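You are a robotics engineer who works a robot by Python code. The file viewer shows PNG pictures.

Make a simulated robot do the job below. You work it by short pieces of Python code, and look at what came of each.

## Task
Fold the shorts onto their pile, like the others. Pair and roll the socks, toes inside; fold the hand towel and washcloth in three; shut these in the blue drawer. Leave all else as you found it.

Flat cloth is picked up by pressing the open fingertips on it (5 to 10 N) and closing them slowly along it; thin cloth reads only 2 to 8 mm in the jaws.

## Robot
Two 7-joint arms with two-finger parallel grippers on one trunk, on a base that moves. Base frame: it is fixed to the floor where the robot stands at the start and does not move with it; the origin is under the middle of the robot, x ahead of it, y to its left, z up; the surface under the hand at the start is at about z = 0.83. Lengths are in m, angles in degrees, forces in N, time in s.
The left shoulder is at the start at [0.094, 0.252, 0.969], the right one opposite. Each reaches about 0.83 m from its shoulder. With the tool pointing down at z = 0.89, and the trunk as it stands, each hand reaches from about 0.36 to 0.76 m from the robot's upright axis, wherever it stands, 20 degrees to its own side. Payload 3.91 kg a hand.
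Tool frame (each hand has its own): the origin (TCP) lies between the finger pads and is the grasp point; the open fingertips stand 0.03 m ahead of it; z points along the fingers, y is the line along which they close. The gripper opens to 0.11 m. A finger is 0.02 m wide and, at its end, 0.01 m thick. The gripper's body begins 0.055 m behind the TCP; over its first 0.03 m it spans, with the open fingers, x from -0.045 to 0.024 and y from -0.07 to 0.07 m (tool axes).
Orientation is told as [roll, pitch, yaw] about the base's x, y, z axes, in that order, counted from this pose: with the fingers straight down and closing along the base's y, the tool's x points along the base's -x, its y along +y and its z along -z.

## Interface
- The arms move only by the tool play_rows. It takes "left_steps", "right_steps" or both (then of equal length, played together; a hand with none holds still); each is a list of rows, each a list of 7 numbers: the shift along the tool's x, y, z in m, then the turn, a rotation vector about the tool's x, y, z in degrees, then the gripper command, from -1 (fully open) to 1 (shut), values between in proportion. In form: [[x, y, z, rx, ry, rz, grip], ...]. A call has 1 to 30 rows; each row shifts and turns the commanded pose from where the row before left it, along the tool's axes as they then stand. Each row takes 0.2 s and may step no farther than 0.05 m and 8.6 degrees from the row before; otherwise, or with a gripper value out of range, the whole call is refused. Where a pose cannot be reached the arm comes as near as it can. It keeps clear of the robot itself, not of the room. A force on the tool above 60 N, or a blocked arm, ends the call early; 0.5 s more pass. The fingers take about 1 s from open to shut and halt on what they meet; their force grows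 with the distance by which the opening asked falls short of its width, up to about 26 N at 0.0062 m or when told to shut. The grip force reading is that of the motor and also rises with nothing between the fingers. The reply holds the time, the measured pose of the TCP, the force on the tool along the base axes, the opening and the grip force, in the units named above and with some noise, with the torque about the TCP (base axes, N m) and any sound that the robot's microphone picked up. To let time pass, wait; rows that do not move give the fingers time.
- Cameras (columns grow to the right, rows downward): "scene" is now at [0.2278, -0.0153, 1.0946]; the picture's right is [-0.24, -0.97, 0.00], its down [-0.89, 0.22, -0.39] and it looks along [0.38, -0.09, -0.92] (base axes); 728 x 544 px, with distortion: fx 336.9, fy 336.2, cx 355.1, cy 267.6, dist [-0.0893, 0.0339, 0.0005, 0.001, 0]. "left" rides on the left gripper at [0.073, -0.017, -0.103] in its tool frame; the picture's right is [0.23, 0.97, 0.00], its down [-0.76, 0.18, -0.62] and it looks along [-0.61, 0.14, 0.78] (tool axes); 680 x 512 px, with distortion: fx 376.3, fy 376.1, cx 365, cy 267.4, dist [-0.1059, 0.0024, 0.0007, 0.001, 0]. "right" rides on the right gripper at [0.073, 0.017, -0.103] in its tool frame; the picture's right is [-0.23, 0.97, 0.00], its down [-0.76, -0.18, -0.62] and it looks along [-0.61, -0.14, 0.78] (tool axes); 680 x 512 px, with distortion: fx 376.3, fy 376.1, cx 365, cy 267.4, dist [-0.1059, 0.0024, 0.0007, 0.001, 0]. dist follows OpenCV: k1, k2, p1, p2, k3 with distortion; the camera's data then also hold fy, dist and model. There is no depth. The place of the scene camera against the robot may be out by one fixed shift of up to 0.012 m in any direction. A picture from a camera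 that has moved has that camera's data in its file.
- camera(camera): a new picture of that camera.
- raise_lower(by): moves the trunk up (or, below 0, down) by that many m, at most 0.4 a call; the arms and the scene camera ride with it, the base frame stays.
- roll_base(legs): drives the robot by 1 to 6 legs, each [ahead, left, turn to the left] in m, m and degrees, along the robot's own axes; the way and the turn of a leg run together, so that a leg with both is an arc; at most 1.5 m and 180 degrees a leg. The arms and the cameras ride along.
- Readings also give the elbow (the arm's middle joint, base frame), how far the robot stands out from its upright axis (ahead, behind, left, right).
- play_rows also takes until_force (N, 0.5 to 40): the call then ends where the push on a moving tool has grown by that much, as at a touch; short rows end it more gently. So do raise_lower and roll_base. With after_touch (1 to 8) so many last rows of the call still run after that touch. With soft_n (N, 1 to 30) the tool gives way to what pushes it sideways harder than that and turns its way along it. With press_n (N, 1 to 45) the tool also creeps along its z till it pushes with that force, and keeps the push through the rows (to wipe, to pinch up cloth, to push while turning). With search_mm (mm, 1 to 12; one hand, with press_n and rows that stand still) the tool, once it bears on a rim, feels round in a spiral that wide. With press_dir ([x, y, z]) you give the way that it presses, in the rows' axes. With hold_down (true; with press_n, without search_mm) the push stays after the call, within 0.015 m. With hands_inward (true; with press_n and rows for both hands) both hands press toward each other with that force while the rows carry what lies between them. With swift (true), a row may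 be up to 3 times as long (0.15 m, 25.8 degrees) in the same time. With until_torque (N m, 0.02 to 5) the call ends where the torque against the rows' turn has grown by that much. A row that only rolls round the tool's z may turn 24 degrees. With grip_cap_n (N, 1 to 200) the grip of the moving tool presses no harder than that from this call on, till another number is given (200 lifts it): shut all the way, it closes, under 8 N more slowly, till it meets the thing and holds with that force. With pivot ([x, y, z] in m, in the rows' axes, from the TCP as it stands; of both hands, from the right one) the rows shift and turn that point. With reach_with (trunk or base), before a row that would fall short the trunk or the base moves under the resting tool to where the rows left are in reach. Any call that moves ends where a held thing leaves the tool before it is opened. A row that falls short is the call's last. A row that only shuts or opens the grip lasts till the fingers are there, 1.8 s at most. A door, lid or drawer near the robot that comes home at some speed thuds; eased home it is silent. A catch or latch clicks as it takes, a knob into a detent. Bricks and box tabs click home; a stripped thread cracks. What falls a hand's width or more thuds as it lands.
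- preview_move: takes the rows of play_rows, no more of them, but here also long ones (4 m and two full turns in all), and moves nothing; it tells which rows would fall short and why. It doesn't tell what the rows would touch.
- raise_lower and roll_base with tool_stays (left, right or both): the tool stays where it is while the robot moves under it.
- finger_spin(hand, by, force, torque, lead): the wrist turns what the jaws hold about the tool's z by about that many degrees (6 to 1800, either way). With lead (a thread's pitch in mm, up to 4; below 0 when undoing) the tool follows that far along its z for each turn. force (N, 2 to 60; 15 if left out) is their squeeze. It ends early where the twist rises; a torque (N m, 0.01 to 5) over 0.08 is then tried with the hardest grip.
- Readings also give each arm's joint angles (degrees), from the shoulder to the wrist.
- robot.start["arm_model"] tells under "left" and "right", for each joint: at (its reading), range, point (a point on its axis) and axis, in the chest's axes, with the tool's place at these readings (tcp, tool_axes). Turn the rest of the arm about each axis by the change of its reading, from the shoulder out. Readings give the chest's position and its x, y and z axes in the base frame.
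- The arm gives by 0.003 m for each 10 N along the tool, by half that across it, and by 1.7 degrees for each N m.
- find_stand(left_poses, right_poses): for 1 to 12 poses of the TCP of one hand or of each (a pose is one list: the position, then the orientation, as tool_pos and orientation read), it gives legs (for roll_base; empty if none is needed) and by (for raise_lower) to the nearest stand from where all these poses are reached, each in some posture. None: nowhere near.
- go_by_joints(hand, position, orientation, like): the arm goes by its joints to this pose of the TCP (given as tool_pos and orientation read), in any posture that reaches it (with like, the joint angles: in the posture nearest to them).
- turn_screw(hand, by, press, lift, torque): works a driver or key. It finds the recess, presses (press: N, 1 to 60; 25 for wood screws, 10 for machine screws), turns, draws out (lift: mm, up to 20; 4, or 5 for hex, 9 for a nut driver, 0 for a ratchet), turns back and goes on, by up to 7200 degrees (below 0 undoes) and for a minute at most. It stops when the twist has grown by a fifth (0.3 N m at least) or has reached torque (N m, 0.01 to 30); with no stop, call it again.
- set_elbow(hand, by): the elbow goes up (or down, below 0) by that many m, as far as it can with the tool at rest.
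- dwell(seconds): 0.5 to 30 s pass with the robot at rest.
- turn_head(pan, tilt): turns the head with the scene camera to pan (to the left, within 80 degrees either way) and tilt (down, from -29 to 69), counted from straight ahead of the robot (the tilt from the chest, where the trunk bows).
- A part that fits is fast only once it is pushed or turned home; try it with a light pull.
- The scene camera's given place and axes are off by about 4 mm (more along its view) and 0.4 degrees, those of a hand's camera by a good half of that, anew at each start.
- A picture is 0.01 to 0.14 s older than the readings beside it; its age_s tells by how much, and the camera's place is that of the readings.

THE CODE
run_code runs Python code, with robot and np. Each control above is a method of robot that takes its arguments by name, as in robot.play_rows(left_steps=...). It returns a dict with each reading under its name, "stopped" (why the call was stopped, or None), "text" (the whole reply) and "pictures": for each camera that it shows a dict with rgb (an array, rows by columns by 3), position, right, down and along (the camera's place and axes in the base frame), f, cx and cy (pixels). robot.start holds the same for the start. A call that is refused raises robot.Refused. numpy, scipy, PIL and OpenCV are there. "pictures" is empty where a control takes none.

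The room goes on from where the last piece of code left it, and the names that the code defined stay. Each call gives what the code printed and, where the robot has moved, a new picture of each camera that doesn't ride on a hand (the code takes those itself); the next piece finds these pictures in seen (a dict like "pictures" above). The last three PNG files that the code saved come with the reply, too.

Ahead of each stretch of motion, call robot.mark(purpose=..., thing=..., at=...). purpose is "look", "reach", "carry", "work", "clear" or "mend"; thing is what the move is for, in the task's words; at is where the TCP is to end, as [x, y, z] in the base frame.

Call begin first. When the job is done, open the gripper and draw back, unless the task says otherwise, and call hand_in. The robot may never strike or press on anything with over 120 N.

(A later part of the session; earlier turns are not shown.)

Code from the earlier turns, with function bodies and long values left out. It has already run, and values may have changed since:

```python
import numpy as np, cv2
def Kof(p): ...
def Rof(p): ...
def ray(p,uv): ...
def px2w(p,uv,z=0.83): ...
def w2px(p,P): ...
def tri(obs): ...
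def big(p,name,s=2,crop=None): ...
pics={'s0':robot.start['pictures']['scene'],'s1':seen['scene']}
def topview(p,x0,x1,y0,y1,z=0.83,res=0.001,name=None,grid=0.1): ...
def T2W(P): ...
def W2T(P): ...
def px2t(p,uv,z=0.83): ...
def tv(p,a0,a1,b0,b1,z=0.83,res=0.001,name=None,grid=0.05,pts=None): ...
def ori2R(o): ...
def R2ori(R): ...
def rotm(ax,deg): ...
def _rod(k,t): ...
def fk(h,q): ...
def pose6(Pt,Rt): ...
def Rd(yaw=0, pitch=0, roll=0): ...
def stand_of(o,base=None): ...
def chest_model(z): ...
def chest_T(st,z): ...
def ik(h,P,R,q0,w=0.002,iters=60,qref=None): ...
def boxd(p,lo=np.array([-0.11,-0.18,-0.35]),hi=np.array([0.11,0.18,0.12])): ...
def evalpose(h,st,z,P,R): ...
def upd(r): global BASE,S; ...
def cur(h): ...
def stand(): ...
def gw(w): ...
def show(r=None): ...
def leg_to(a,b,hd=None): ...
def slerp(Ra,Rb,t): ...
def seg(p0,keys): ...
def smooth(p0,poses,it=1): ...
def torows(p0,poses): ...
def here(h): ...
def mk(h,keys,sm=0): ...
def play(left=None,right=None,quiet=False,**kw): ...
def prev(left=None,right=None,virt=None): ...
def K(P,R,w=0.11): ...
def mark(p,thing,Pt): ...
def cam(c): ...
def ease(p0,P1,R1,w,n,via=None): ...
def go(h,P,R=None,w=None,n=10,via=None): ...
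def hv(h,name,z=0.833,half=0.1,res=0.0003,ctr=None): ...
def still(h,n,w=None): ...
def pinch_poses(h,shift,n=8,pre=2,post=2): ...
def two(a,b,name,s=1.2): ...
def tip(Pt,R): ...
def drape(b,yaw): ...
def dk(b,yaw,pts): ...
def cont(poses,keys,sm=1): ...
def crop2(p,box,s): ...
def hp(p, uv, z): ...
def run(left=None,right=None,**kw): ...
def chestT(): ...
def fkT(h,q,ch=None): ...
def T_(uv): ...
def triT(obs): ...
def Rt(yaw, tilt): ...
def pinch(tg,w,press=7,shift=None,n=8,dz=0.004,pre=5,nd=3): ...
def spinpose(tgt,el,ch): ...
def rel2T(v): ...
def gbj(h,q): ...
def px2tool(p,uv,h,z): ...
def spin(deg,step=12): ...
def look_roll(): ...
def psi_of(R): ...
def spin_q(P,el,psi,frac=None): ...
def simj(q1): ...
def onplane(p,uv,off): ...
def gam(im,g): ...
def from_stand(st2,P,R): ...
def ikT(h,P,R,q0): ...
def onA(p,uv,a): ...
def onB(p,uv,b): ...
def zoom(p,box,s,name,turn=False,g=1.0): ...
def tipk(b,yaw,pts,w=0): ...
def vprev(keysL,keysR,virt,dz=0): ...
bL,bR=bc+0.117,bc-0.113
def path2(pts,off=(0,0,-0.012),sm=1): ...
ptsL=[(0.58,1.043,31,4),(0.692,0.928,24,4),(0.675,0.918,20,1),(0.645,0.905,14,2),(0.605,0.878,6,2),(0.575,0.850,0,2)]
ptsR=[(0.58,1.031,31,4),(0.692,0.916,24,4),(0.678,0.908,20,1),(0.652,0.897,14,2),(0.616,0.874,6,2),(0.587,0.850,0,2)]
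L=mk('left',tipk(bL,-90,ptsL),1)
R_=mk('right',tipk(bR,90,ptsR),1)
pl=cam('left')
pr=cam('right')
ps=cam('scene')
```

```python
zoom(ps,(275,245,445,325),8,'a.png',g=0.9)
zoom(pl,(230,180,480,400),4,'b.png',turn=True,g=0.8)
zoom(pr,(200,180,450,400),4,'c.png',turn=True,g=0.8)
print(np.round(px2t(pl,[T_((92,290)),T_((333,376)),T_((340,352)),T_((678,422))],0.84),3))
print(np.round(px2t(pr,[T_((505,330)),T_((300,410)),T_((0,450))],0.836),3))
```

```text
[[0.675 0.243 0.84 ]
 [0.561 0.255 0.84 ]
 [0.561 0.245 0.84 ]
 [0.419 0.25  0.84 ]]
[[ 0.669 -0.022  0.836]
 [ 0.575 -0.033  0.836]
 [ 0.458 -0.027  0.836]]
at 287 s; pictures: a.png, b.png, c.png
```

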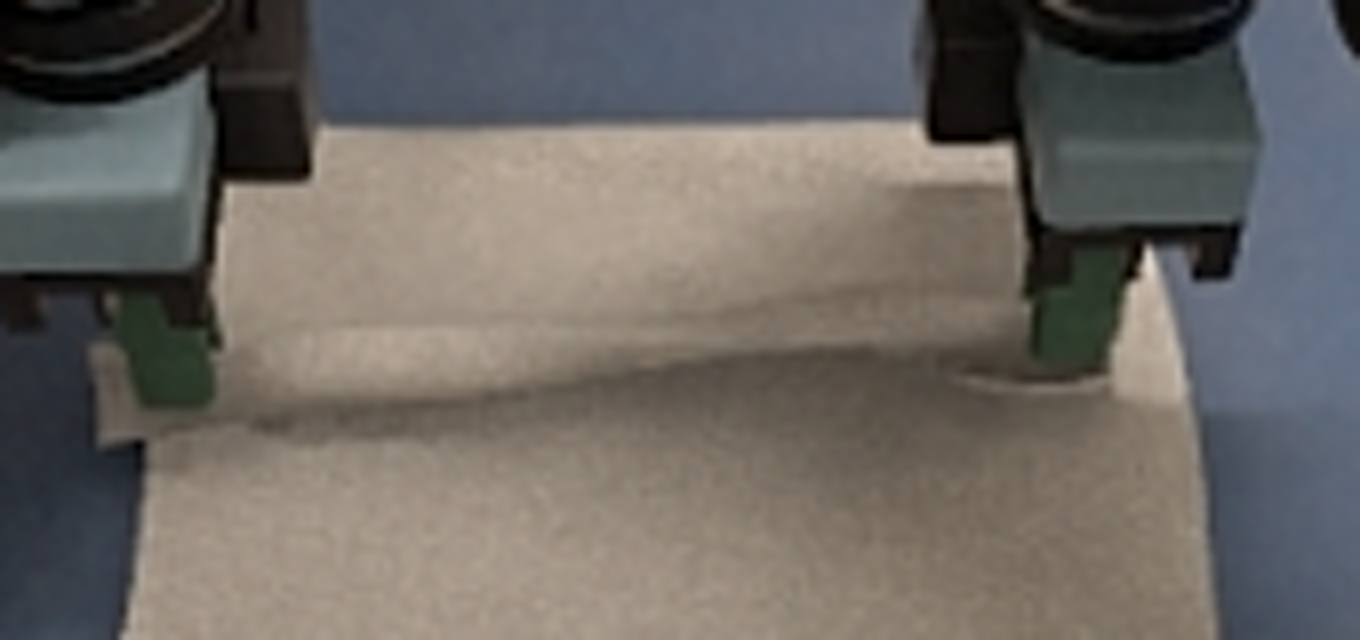

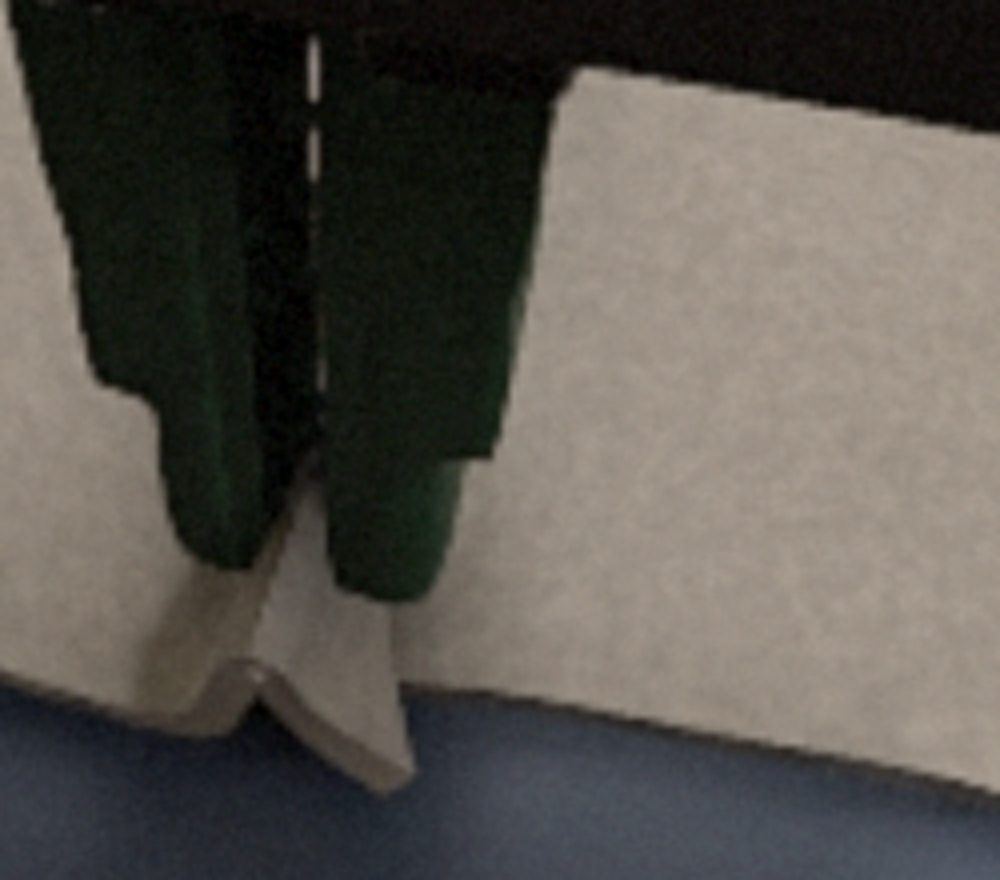

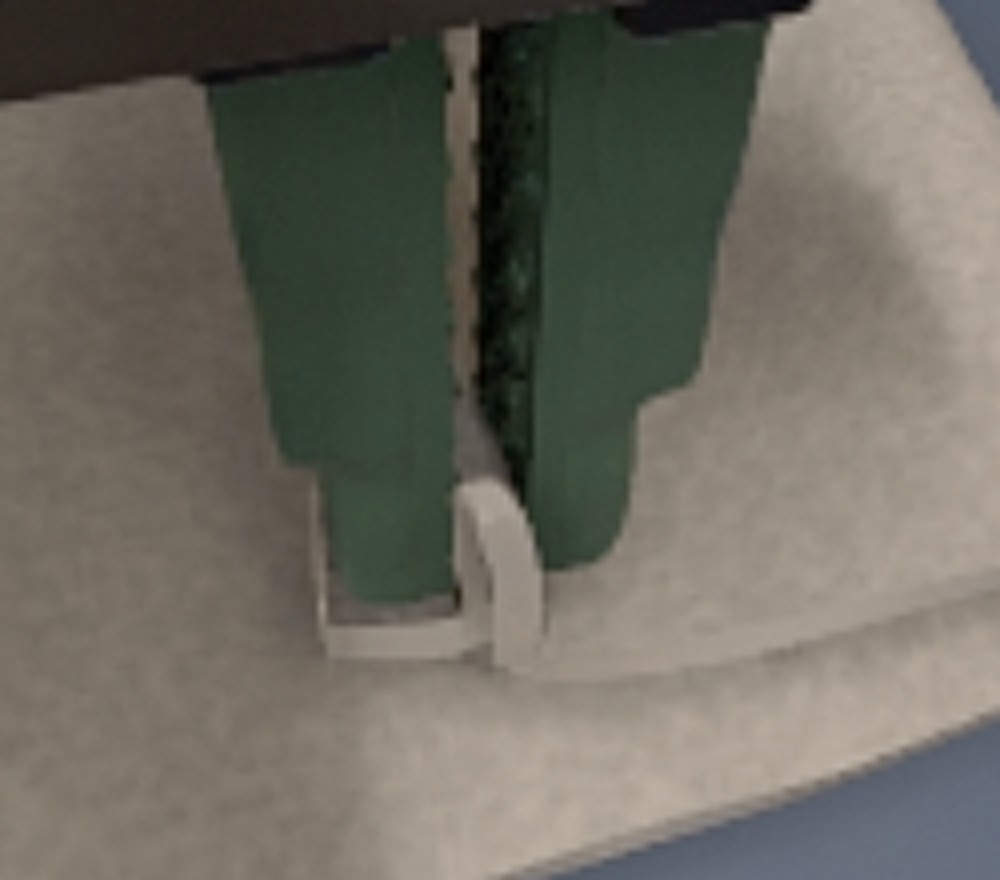

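```python
bL2,bR2=0.225,-0.013
for pt in (-30,-24,-18,-12):
    L=mk('left',tipk(bL2,-90,[(0.578,0.88,pt,4)])); R_=mk('right',tipk(bR2,90,[(0.588,0.88,pt,4)]))
    t=prev(L,R_); print(pt,t[:200])
    if t.startswith('every'): break
mark('work','hand towel',L[-1][0])
run(L,R_)
ps=cam('scene'); zoom(ps,(275,235,445,325),8,'a.png',g=0.9)
pl=cam('left'); pr=cam('right')
two({'rgb':(255*(pl['rgb']/255.)**0.7).astype(np.uint8)},{'rgb':(255*(pr['rgb']/255.)**0.7).astype(np.uint8)},'h.png')
```

```text
-30 left hand would fall short: row 3, 4 (row 3: the arm is stretched; short by 0.007 m and 6.0 degrees; the last pose is in reach with the trunk moved by -0.1 m; with reach_with the robot looks for a pla
-24 left hand would fall short: row 4 (row 4: the arm is stretched; short by 0.008 m and 6.0 degrees; the last pose is in reach with the trunk moved by -0.15 m; with reach_with the robot looks for a place
-18 right hand would fall short: row 4 (row 4: the arm is stretched; short by 0.007 m and 4.0 degrees; the last pose is in reach with the trunk moved by -0.1 m; with reach_with the robot looks for a place
-12 every row is in reach
L P [0.5844 0.2244 0.9096] z [-0.21 -0.01 -0.98] y [ 0.98 -0.   -0.21] F [ 0.2 -3.2 -0.3] gap 0.0041 gf 25.9 q [ 89   6 -94  39  93 -86 -57] elb [0.36 0.37 1.17]
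R P [ 0.5939 -0.012   0.9098] z [-0.21  0.   -0.98] y [-0.98 -0.    0.21] F [-0.4  3.   0.6] gap 0.0051 gf 16.2 q [ 89   3 -93  30  92 -88 -63] elb [ 0.36 -0.12  1.17]
t 287.9 stand [ 0.017  0.118 -0.5  ] chest z 1.2471 ["left joints allow a turn about the tool's z of: [110.0, -230.0]", "right joints allow a turn about the tool's z of: [230.0, -110.0]"]
at 288 s; pictures: scene, a.png, h.png
```

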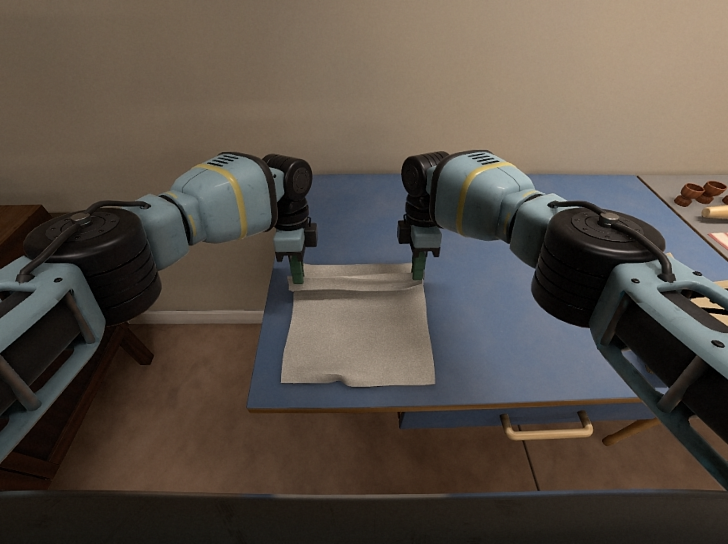

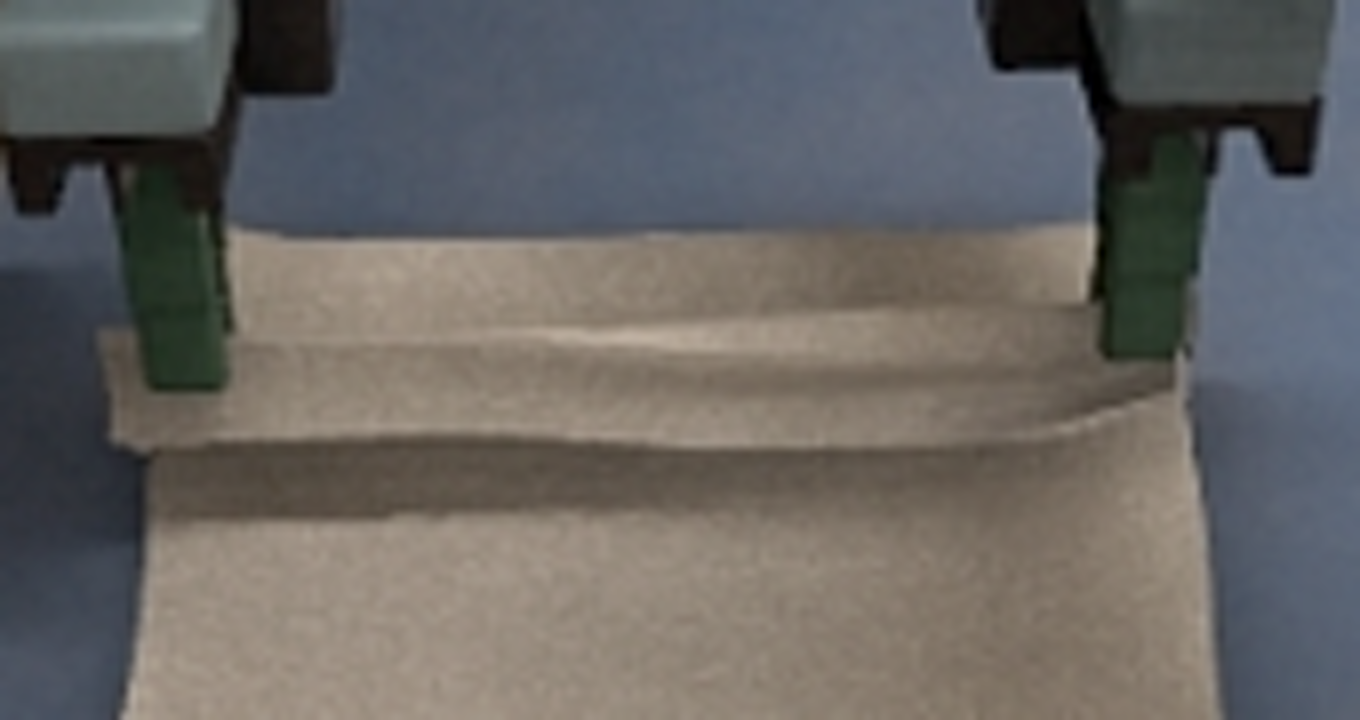

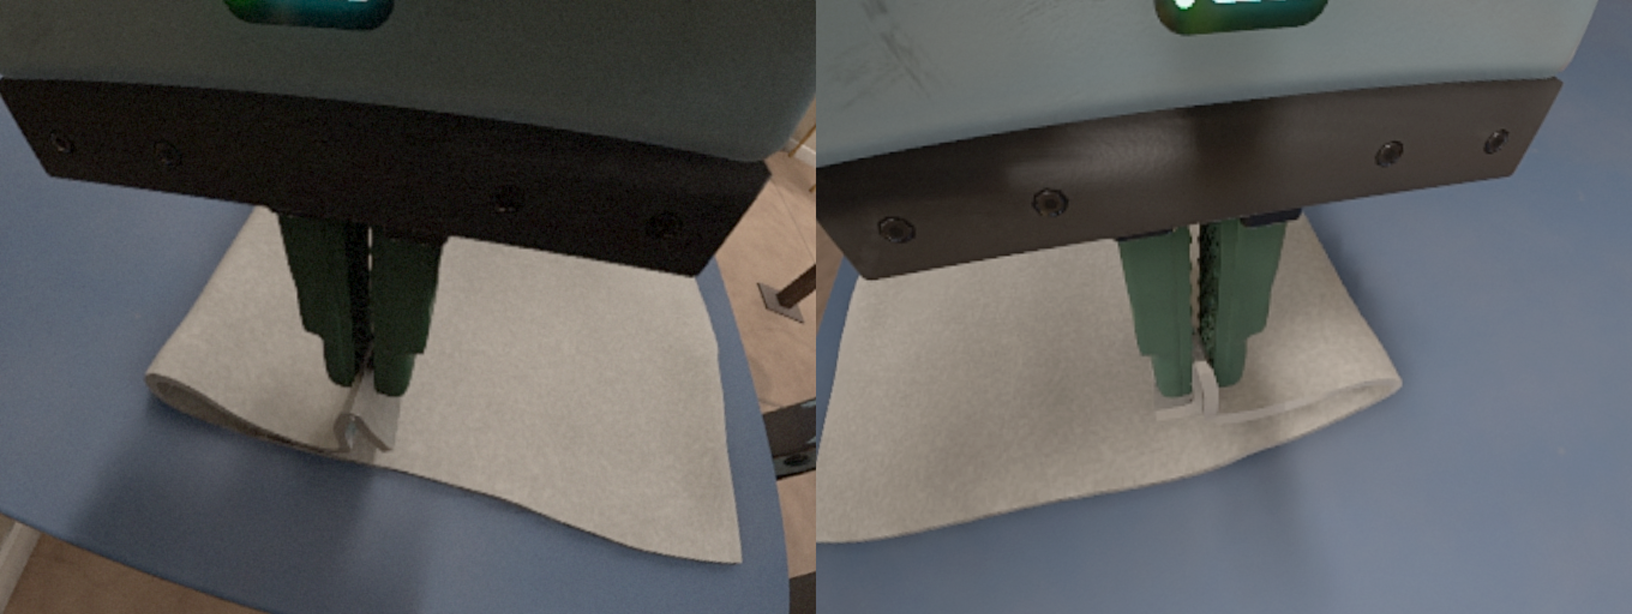

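```python
R0L,R0R=Rd(yaw=-90),Rd(yaw=90)
def rel(h,yaw,b,a,nxt):
    R1=Rd(yaw=yaw,pitch=-8); R2=Rd(yaw=yaw,pitch=-3)
    po=mk(h,[(tip([a,b,0.843],R1),R1,0,4)])
    po=cont(po,[(tip([a-0.016,b,0.842],R2),R2,0.046,4)],0)
    return po
L=rel('left',-90,0.224,0.573,None); R_=rel('right',90,-0.0125,0.586,None)
mark('work','hand towel',L[3][0]); run(L[:4],R_[:4],quiet=True)
mark('clear','hand towel',L[-1][0]); run(L[4:],R_[4:],quiet=True); show()
PL=tip([0.408,0.229,0.865],R0L); PR=tip([0.402,-0.012,0.865],R0R)
mark('reach','hand towel',PL)
L=go('left',PL,R0L,0.037,9,via=[[0.545,0.225,0.94],[0.43,0.229,0.93]]); R_=go('right',PR,R0R,0.037,9,via=[[0.558,-0.012,0.94],[0.43,-0.012,0.93]])
run(L,R_)
ps=cam('scene'); tv(ps,0.33,0.75,-0.12,0.34,z=0.838,res=0.0005,name='a.png',grid=0.02)
hv('left','b.png',z=0.834,half=0.09); hv('right','c.png',z=0.834,half=0.09);
```

```text
L P [0.5587 0.2255 0.8675] z [-0.05  0.   -1.  ] y [ 1.    0.   -0.05] F [ 0.5 -0.   1.4] gap 0.0462 gf 0.3 q [  87   15 -100   61   86  -74  -42] elb [0.35 0.42 1.16]
R P [ 0.5735 -0.0141  0.8692] z [-0.05 -0.01 -1.  ] y [-1.    0.    0.05] F [ 1.2 -0.3  6.4] gap 0.0462 gf 0.5 q [ 87  14 -98  56  86 -74 -47] elb [ 0.35 -0.19  1.16]
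t 290.3 stand [ 0.017  0.118 -0.5  ] chest z 1.2474 ["left joints allow a turn about the tool's z of: [130.0, -210.0]", "right joints allow a turn about the tool's z of: [220.0, -120.0]"]
L P [0.4078 0.2292 0.8951] z [-0.  0. -1.] y [ 1. -0. -0.] F [0.  0.1 0.1] gap 0.0374 gf 0.1 q [  91   31 -105  107   75  -74  -10] elb [0.33 0.51 1.18]
R P [ 0.4006 -0.0129  0.8928] z [-0.01  0.   -1.  ] y [-1.    0.    0.01] F [ 0.3 -0.5  0.1] gap 0.0371 gf 0.0 q [  89   33 -103  109   73  -75  -12] elb [ 0.31 -0.3   1.17]
t 292.7 stand [ 0.017  0.118 -0.5  ] chest z 1.2476 ["left joints allow a turn about the tool's z of: [160.0, -190.0]", "right joints allow a turn about the tool's z of: [190.0, -160.0]"]
at 293 s; pictures: scene, a.png, b.png, c.png
```

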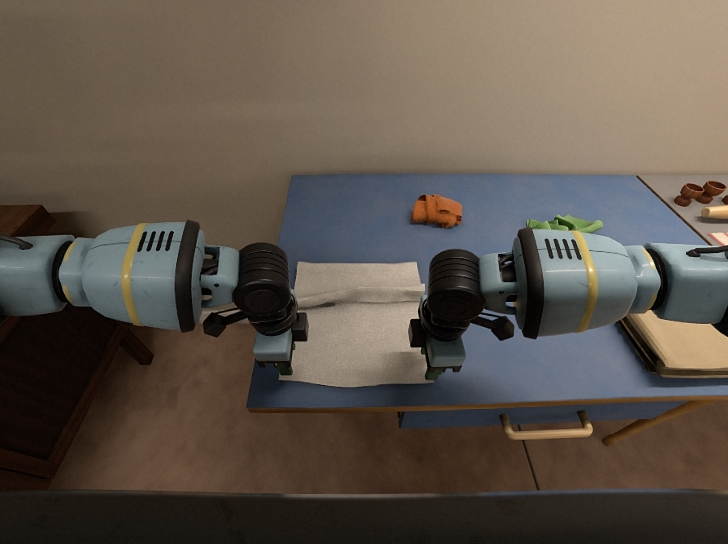

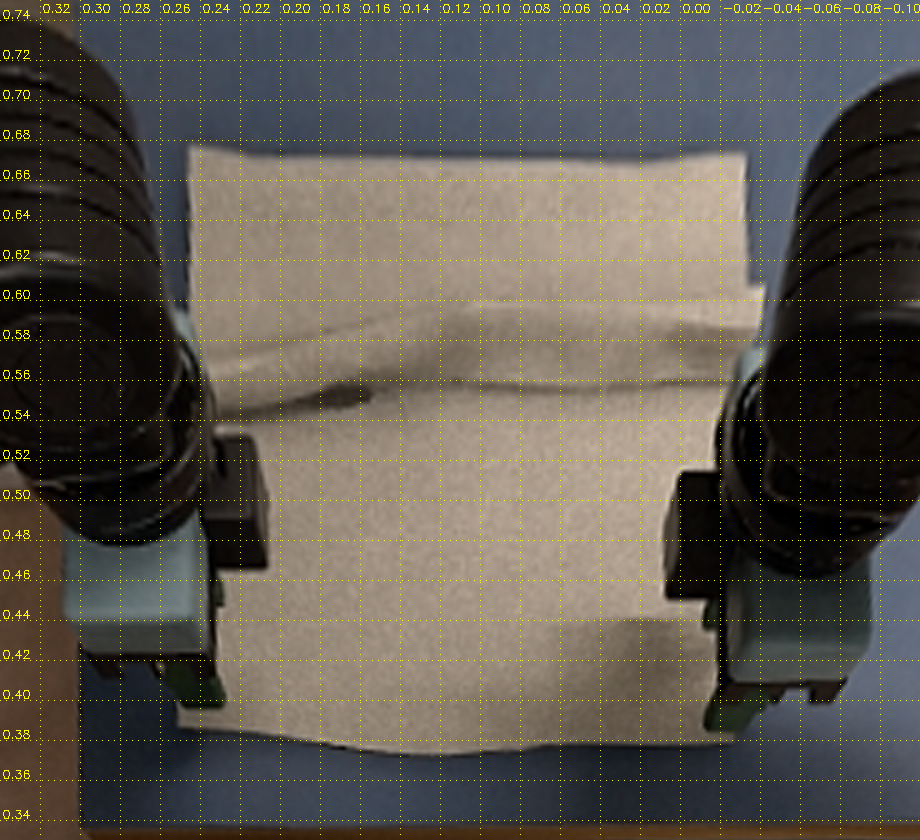

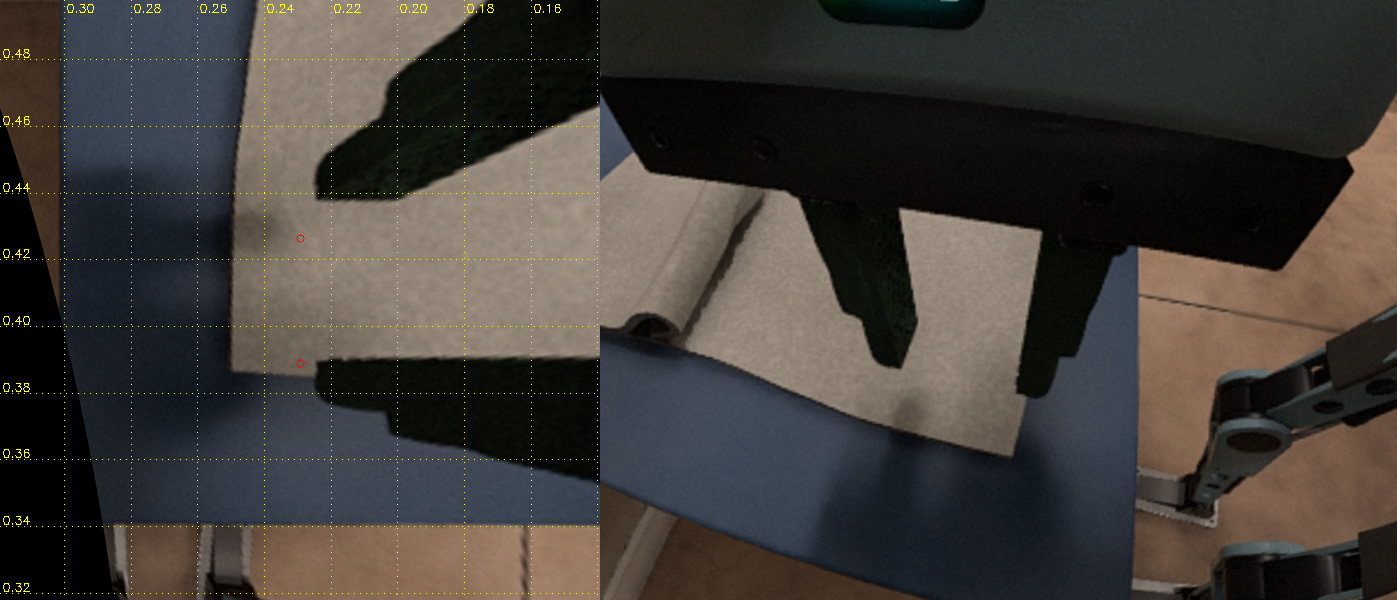

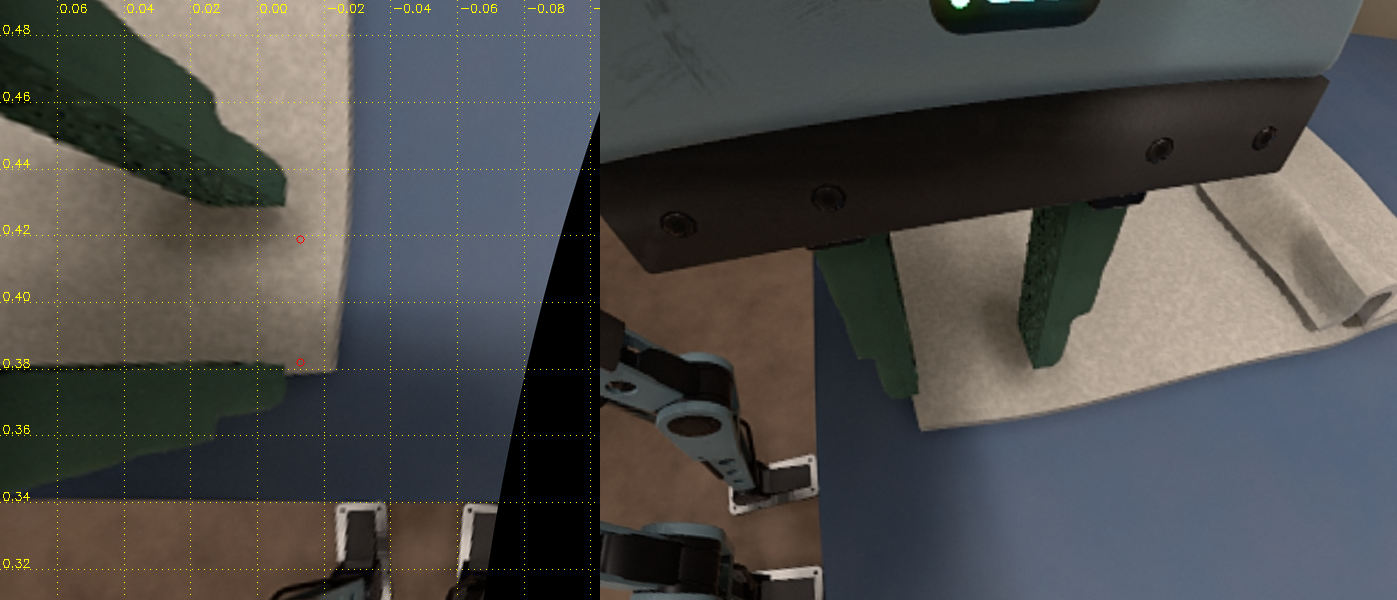

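```python
mark('reach','hand towel',[0.428,0.232,0.865])
r=pinch({'left':([0.4115,0.232,0.834],R0L),'right':([0.4045,-0.007,0.834],R0R)},0.037,press=7,shift={'left':[0.015,0,0],'right':[0.015,0,0]},n=7,dz=0.003,pre=4,nd=3)
pl=cam('left'); pr=cam('right')
two({'rgb':(255*(pl['rgb']/255.)**0.7).astype(np.uint8)},{'rgb':(255*(pr['rgb']/255.)**0.7).astype(np.uint8)},'h.png')
```

```text
L P [0.4252 0.2314 0.8619] z [ 0.  0. -1.] y [1. 0. 0.] F [-2.4 -0.4  6.9] gap 0.0044 gf 26.2 q [  88   29 -106  100   73  -71  -14] elb [0.33 0.5  1.16]
R P [ 0.4179 -0.006   0.8679] z [ 0.  0. -1.] y [-1.   -0.01 -0.  ] F [-2.6  0.   7.4] gap 0.0041 gf 26.5 q [  87   30 -104  102   72  -72  -14] elb [ 0.32 -0.28  1.16]
t 296.5 stand [ 0.017  0.118 -0.5  ] chest z 1.2474 ["left joints allow a turn about the tool's z of: [160.0, -220.0]", "right joints allow a turn about the tool's z of: [220.0, -160.0]"]
at 297 s; pictures: scene, h.png
```

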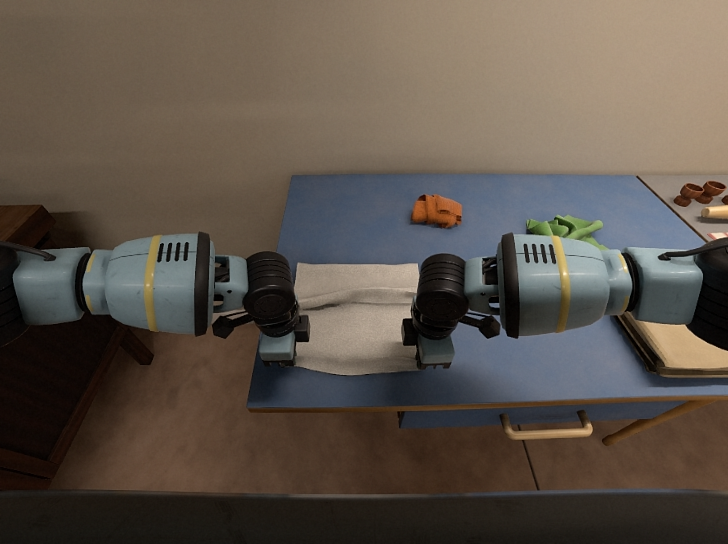

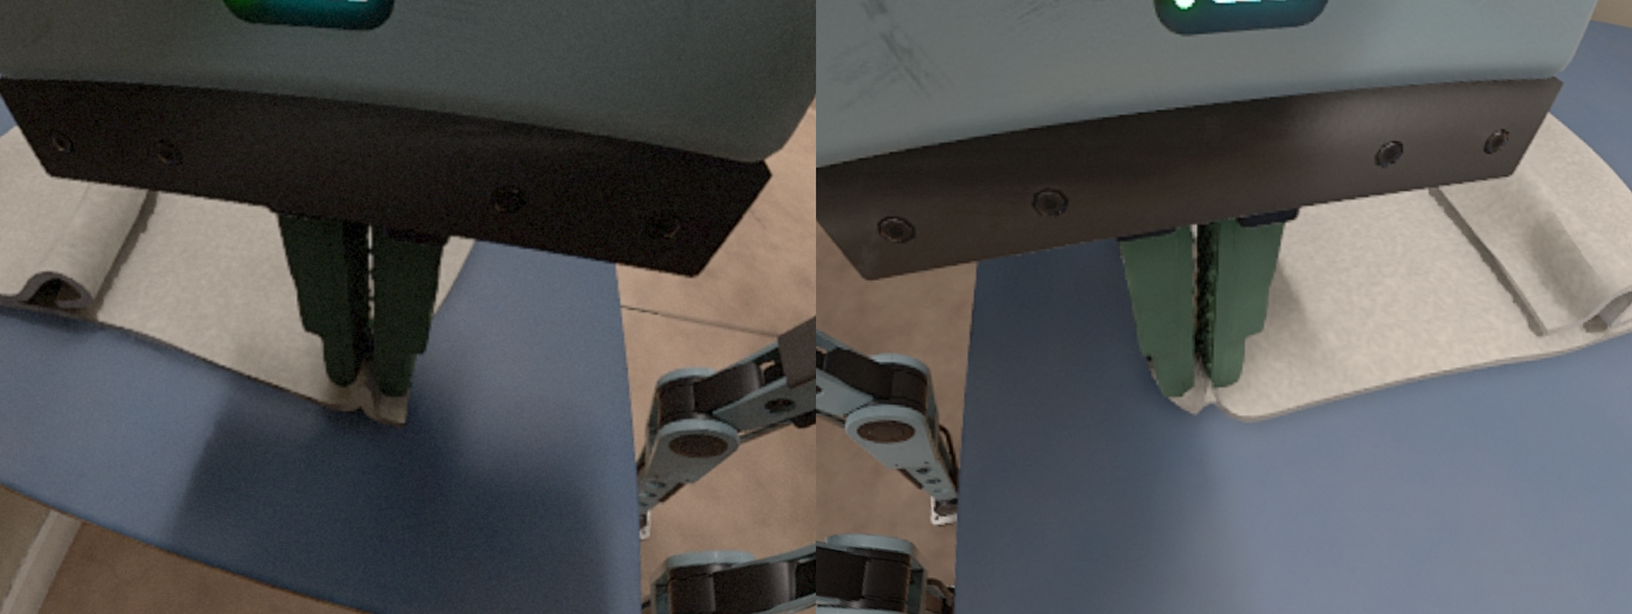

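```python
def arc(bs,yaw,pts):
    return [(tip([a,b,z],Rd(yaw=yaw,pitch=p)),Rd(yaw=yaw,pitch=p),0,n) for (a,z,p,n),b in zip(pts,bs)]
pts=[(0.437,0.868,10,3),(0.47,0.905,10,2),(0.52,0.922,2,2),(0.575,0.908,-8,2),(0.608,0.88,-13,2),(0.618,0.865,-14,1)]
L=mk('left',arc([0.2315,0.231,0.230,0.229,0.228,0.228],-90,pts),1)
R_=mk('right',arc([-0.008,-0.010,-0.012,-0.013,-0.014,-0.014],90,[(a-0.005*(i<2),z+0.002,p,n) for i,(a,z,p,n) in enumerate(pts)]),1)
print(prev(L,R_))
mark('work','hand towel',L[-1][0])
play(L,R_,reach_with='trunk')
ps=cam('scene'); tv(ps,0.40,0.75,-0.12,0.34,z=0.842,res=0.0005,name='a.png',grid=0.02)
pl=cam('left'); pr=cam('right')
two({'rgb':(255*(pl['rgb']/255.)**0.7).astype(np.uint8)},{'rgb':(255*(pr['rgb']/255.)**0.7).astype(np.uint8)},'h.png')
```

```text
left hand would fall short: row 11, 12 (row 11: the arm is stretched; short by 0.01 m and 1.0 degrees; the last pose is in reach with the trunk moved by -0.05 m; with reach_with the robot looks for a place from which the rows are in reach)
right hand would fall short: row 11, 12 (row 11: the arm is stretched; short by 0.01 m and 1.0 degrees; the last pose is in reach with the trunk moved by -0.05 m; with reach_with the robot looks for a place from which the rows are in reach)
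L P [0.6265 0.2276 0.8925] z [-0.24 -0.   -0.97] y [ 0.97 -0.   -0.24] F [-0.1 -2.9 -0.1] gap 0.0044 gf 26.2 q [102   3 -93  31  95 -92 -61] elb [0.39 0.35 1.13]
R P [ 0.6265 -0.0133  0.8935] z [-0.24 -0.   -0.97] y [-0.97 -0.    0.24] F [-0.2  2.1  0.2] gap 0.0041 gf 26.0 q [102   3 -93  30  94 -93 -63] elb [ 0.39 -0.13  1.13]
t 301.6 stand [ 0.017  0.118 -0.5  ] chest z 1.1951 ["left joints allow a turn about the tool's z of: [110.0, -230.0]", "right joints allow a turn about the tool's z of: [230.0, -110.0]", 'moved under the tool (ahead, left, up): [0.0, 0.0, -0.05]']
at 302 s; pictures: scene, a.png, h.png
```

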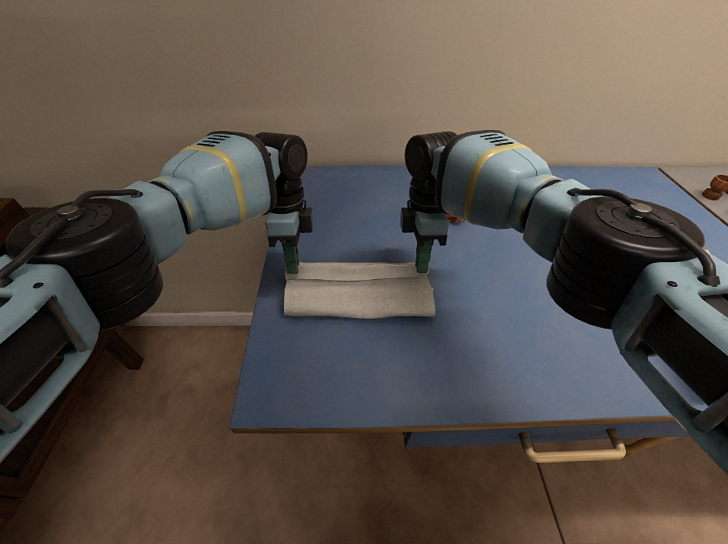

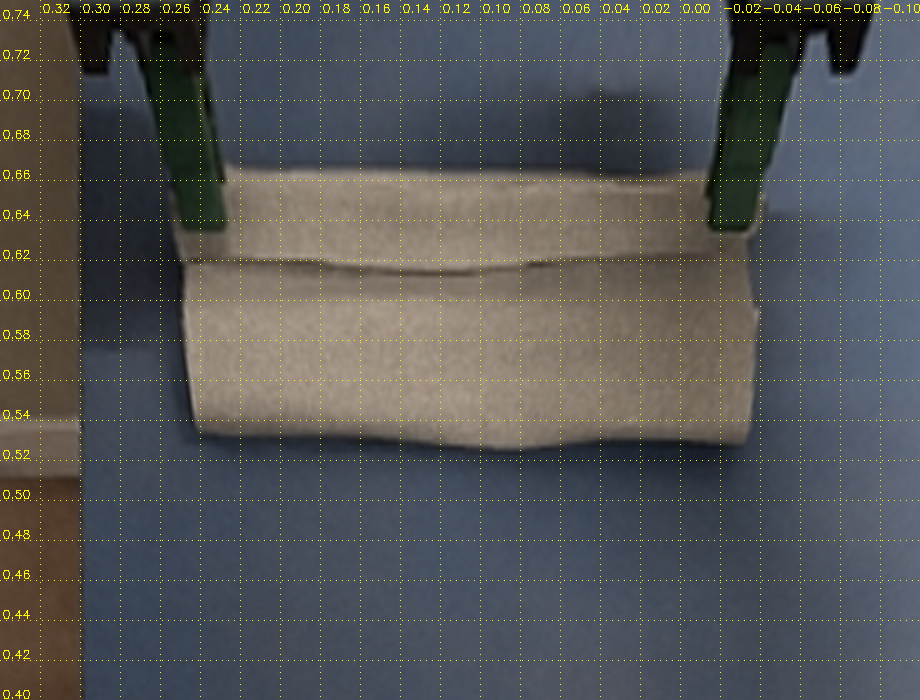

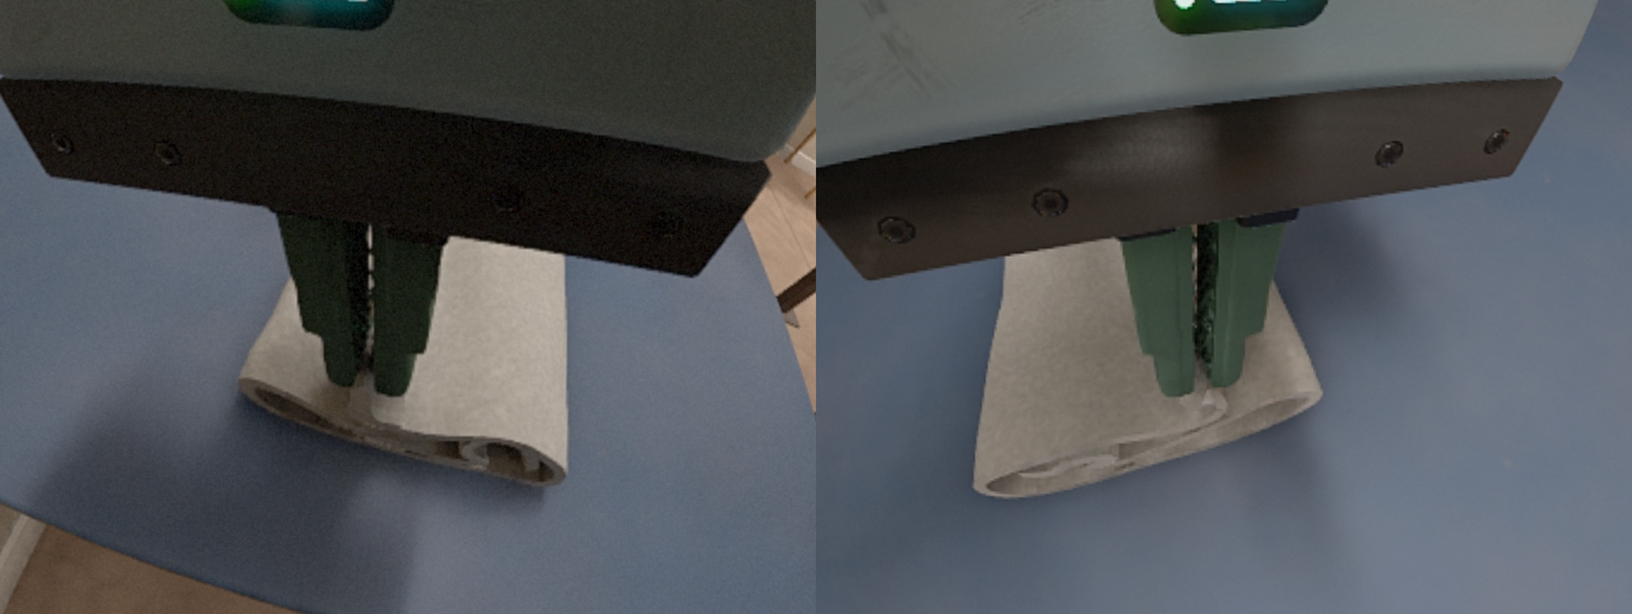

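```python
def brush(h,yaw,b,keys):
    ks=[]
    for a,z,p,w,n in keys:
        R=Rd(yaw=yaw,pitch=p); ks.append((tip([a,b,z],R),R,w,n))
    return mk(h,ks,0)
keys=[(0.620,0.854,-10,0,2),(0.630,0.853,-3,0.022,3),(0.660,0.852,8,0.026,3),(0.695,0.853,17,0.026,3),(0.70,0.885,20,0.03,2),(0.68,0.93,20,0.04,2)]
L=brush('left',-90,0.227,keys); R_=brush('right',90,-0.0125,[(a,z+0.003,p,w,n) for a,z,p,w,n in keys])
mark('work','hand towel',L[-5][0])
run(L,R_)
ps=cam('scene'); tv(ps,0.40,0.75,-0.12,0.34,z=0.845,res=0.0005,name='a.png',grid=0.02)
pl=cam('left'); pr=cam('right')
two({'rgb':(255*(pl['rgb']/255.)**0.7).astype(np.uint8)},{'rgb':(255*(pr['rgb']/255.)**0.7).astype(np.uint8)},'h.png')
```

```text
L P [0.6692 0.2275 0.9571] z [ 0.34  0.01 -0.94] y [ 0.94 -0.    0.34] F [-0.3  0.1  0.2] gap 0.0394 gf 0.1 q [111  19 -99  69  76 -70 -35] elb [0.39 0.44 1.18]
R P [ 0.6691 -0.0139  0.961 ] z [ 0.34 -0.01 -0.94] y [-0.94  0.   -0.34] F [-0.3 -0.5  0.3] gap 0.0398 gf 0.0 q [110  20 -97  70  75 -70 -37] elb [ 0.38 -0.22  1.18]
t 305.0 stand [ 0.017  0.118 -0.5  ] chest z 1.1951 ["left joints allow a turn about the tool's z of: [130.0, -210.0]", "right joints allow a turn about the tool's z of: [250.0, -130.0]"]
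at 305 s; pictures: scene, a.png, h.png
```

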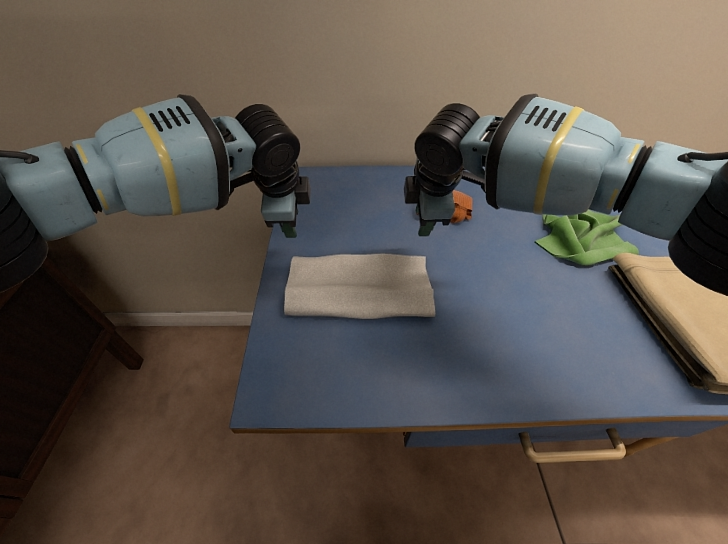

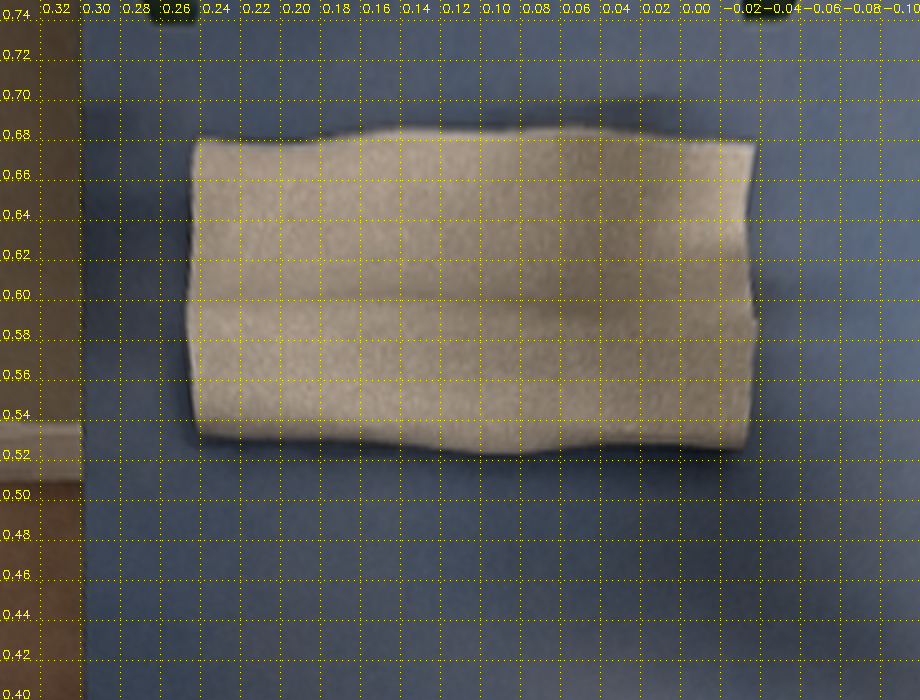

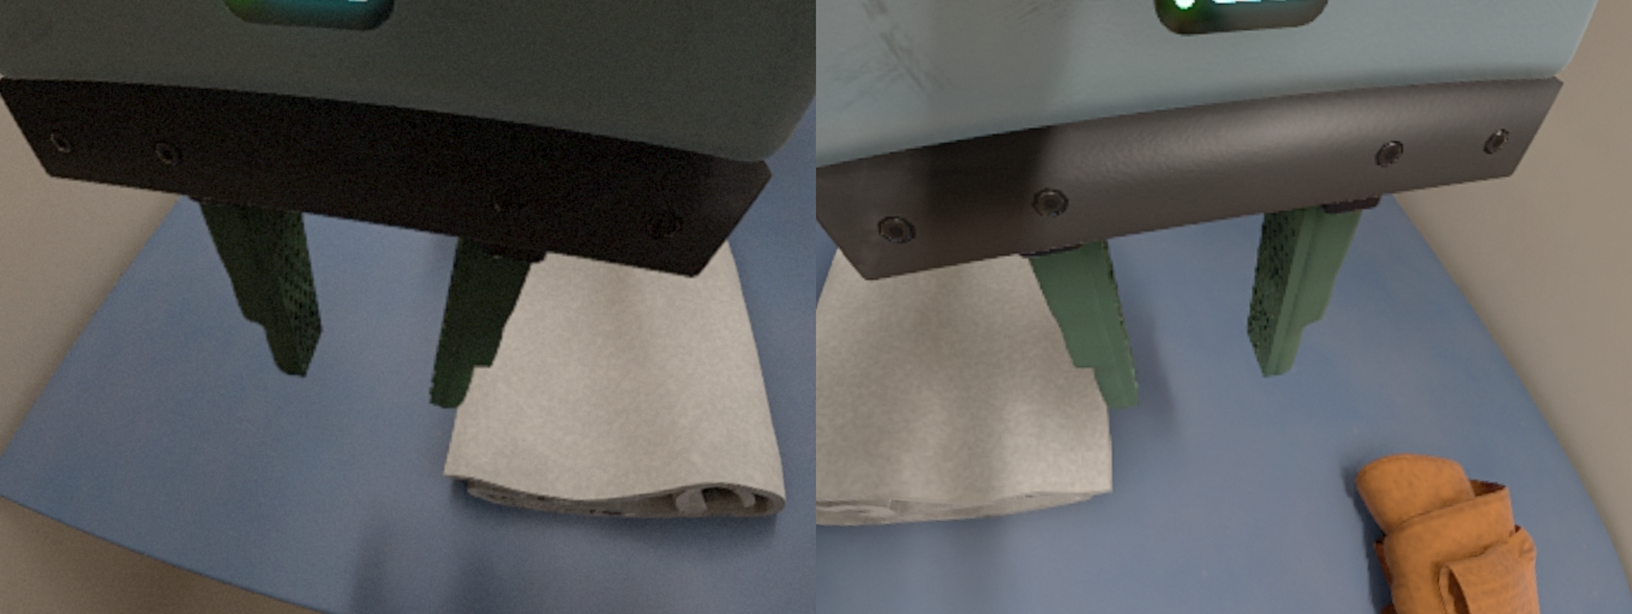

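```python
mark('reach','washcloth',[0.82,-0.29,0.957])
upd(robot.roll_base(legs=[leg_to(0.17,-0.405,0)])); show()
ps=cam('scene'); pl=cam('left'); pr=cam('right'); pics['s12']=ps; pics['l12']=pl; pics['r12']=pr
tv(ps,0.6,0.9,-0.6,-0.24,z=0.84,res=0.0003,name='a.png',grid=0.02)
two({'rgb':(255*(pl['rgb']/255.)**0.7).astype(np.uint8)},{'rgb':(255*(pr['rgb']/255.)**0.7).astype(np.uint8)},'h.png')
```

```text
L P [ 0.8223 -0.296   0.9577] z [ 0.34  0.01 -0.94] y [0.94 0.01 0.34] F [-0.4 -0.   0.6] gap 0.0394 gf 0.0 q [111  18 -99  69  76 -70 -35] elb [ 0.54 -0.08  1.18]
R P [ 0.8242 -0.5369  0.9613] z [ 0.34 -0.01 -0.94] y [-0.94 -0.01 -0.34] F [-0.2 -0.5  0.1] gap 0.0398 gf 0.1 q [110  20 -97  70  75 -70 -37] elb [ 0.54 -0.75  1.18]
t 310.2 stand [ 0.171 -0.415  0.3  ] chest z 1.195 []
at 310 s; pictures: scene, a.png, h.png
```

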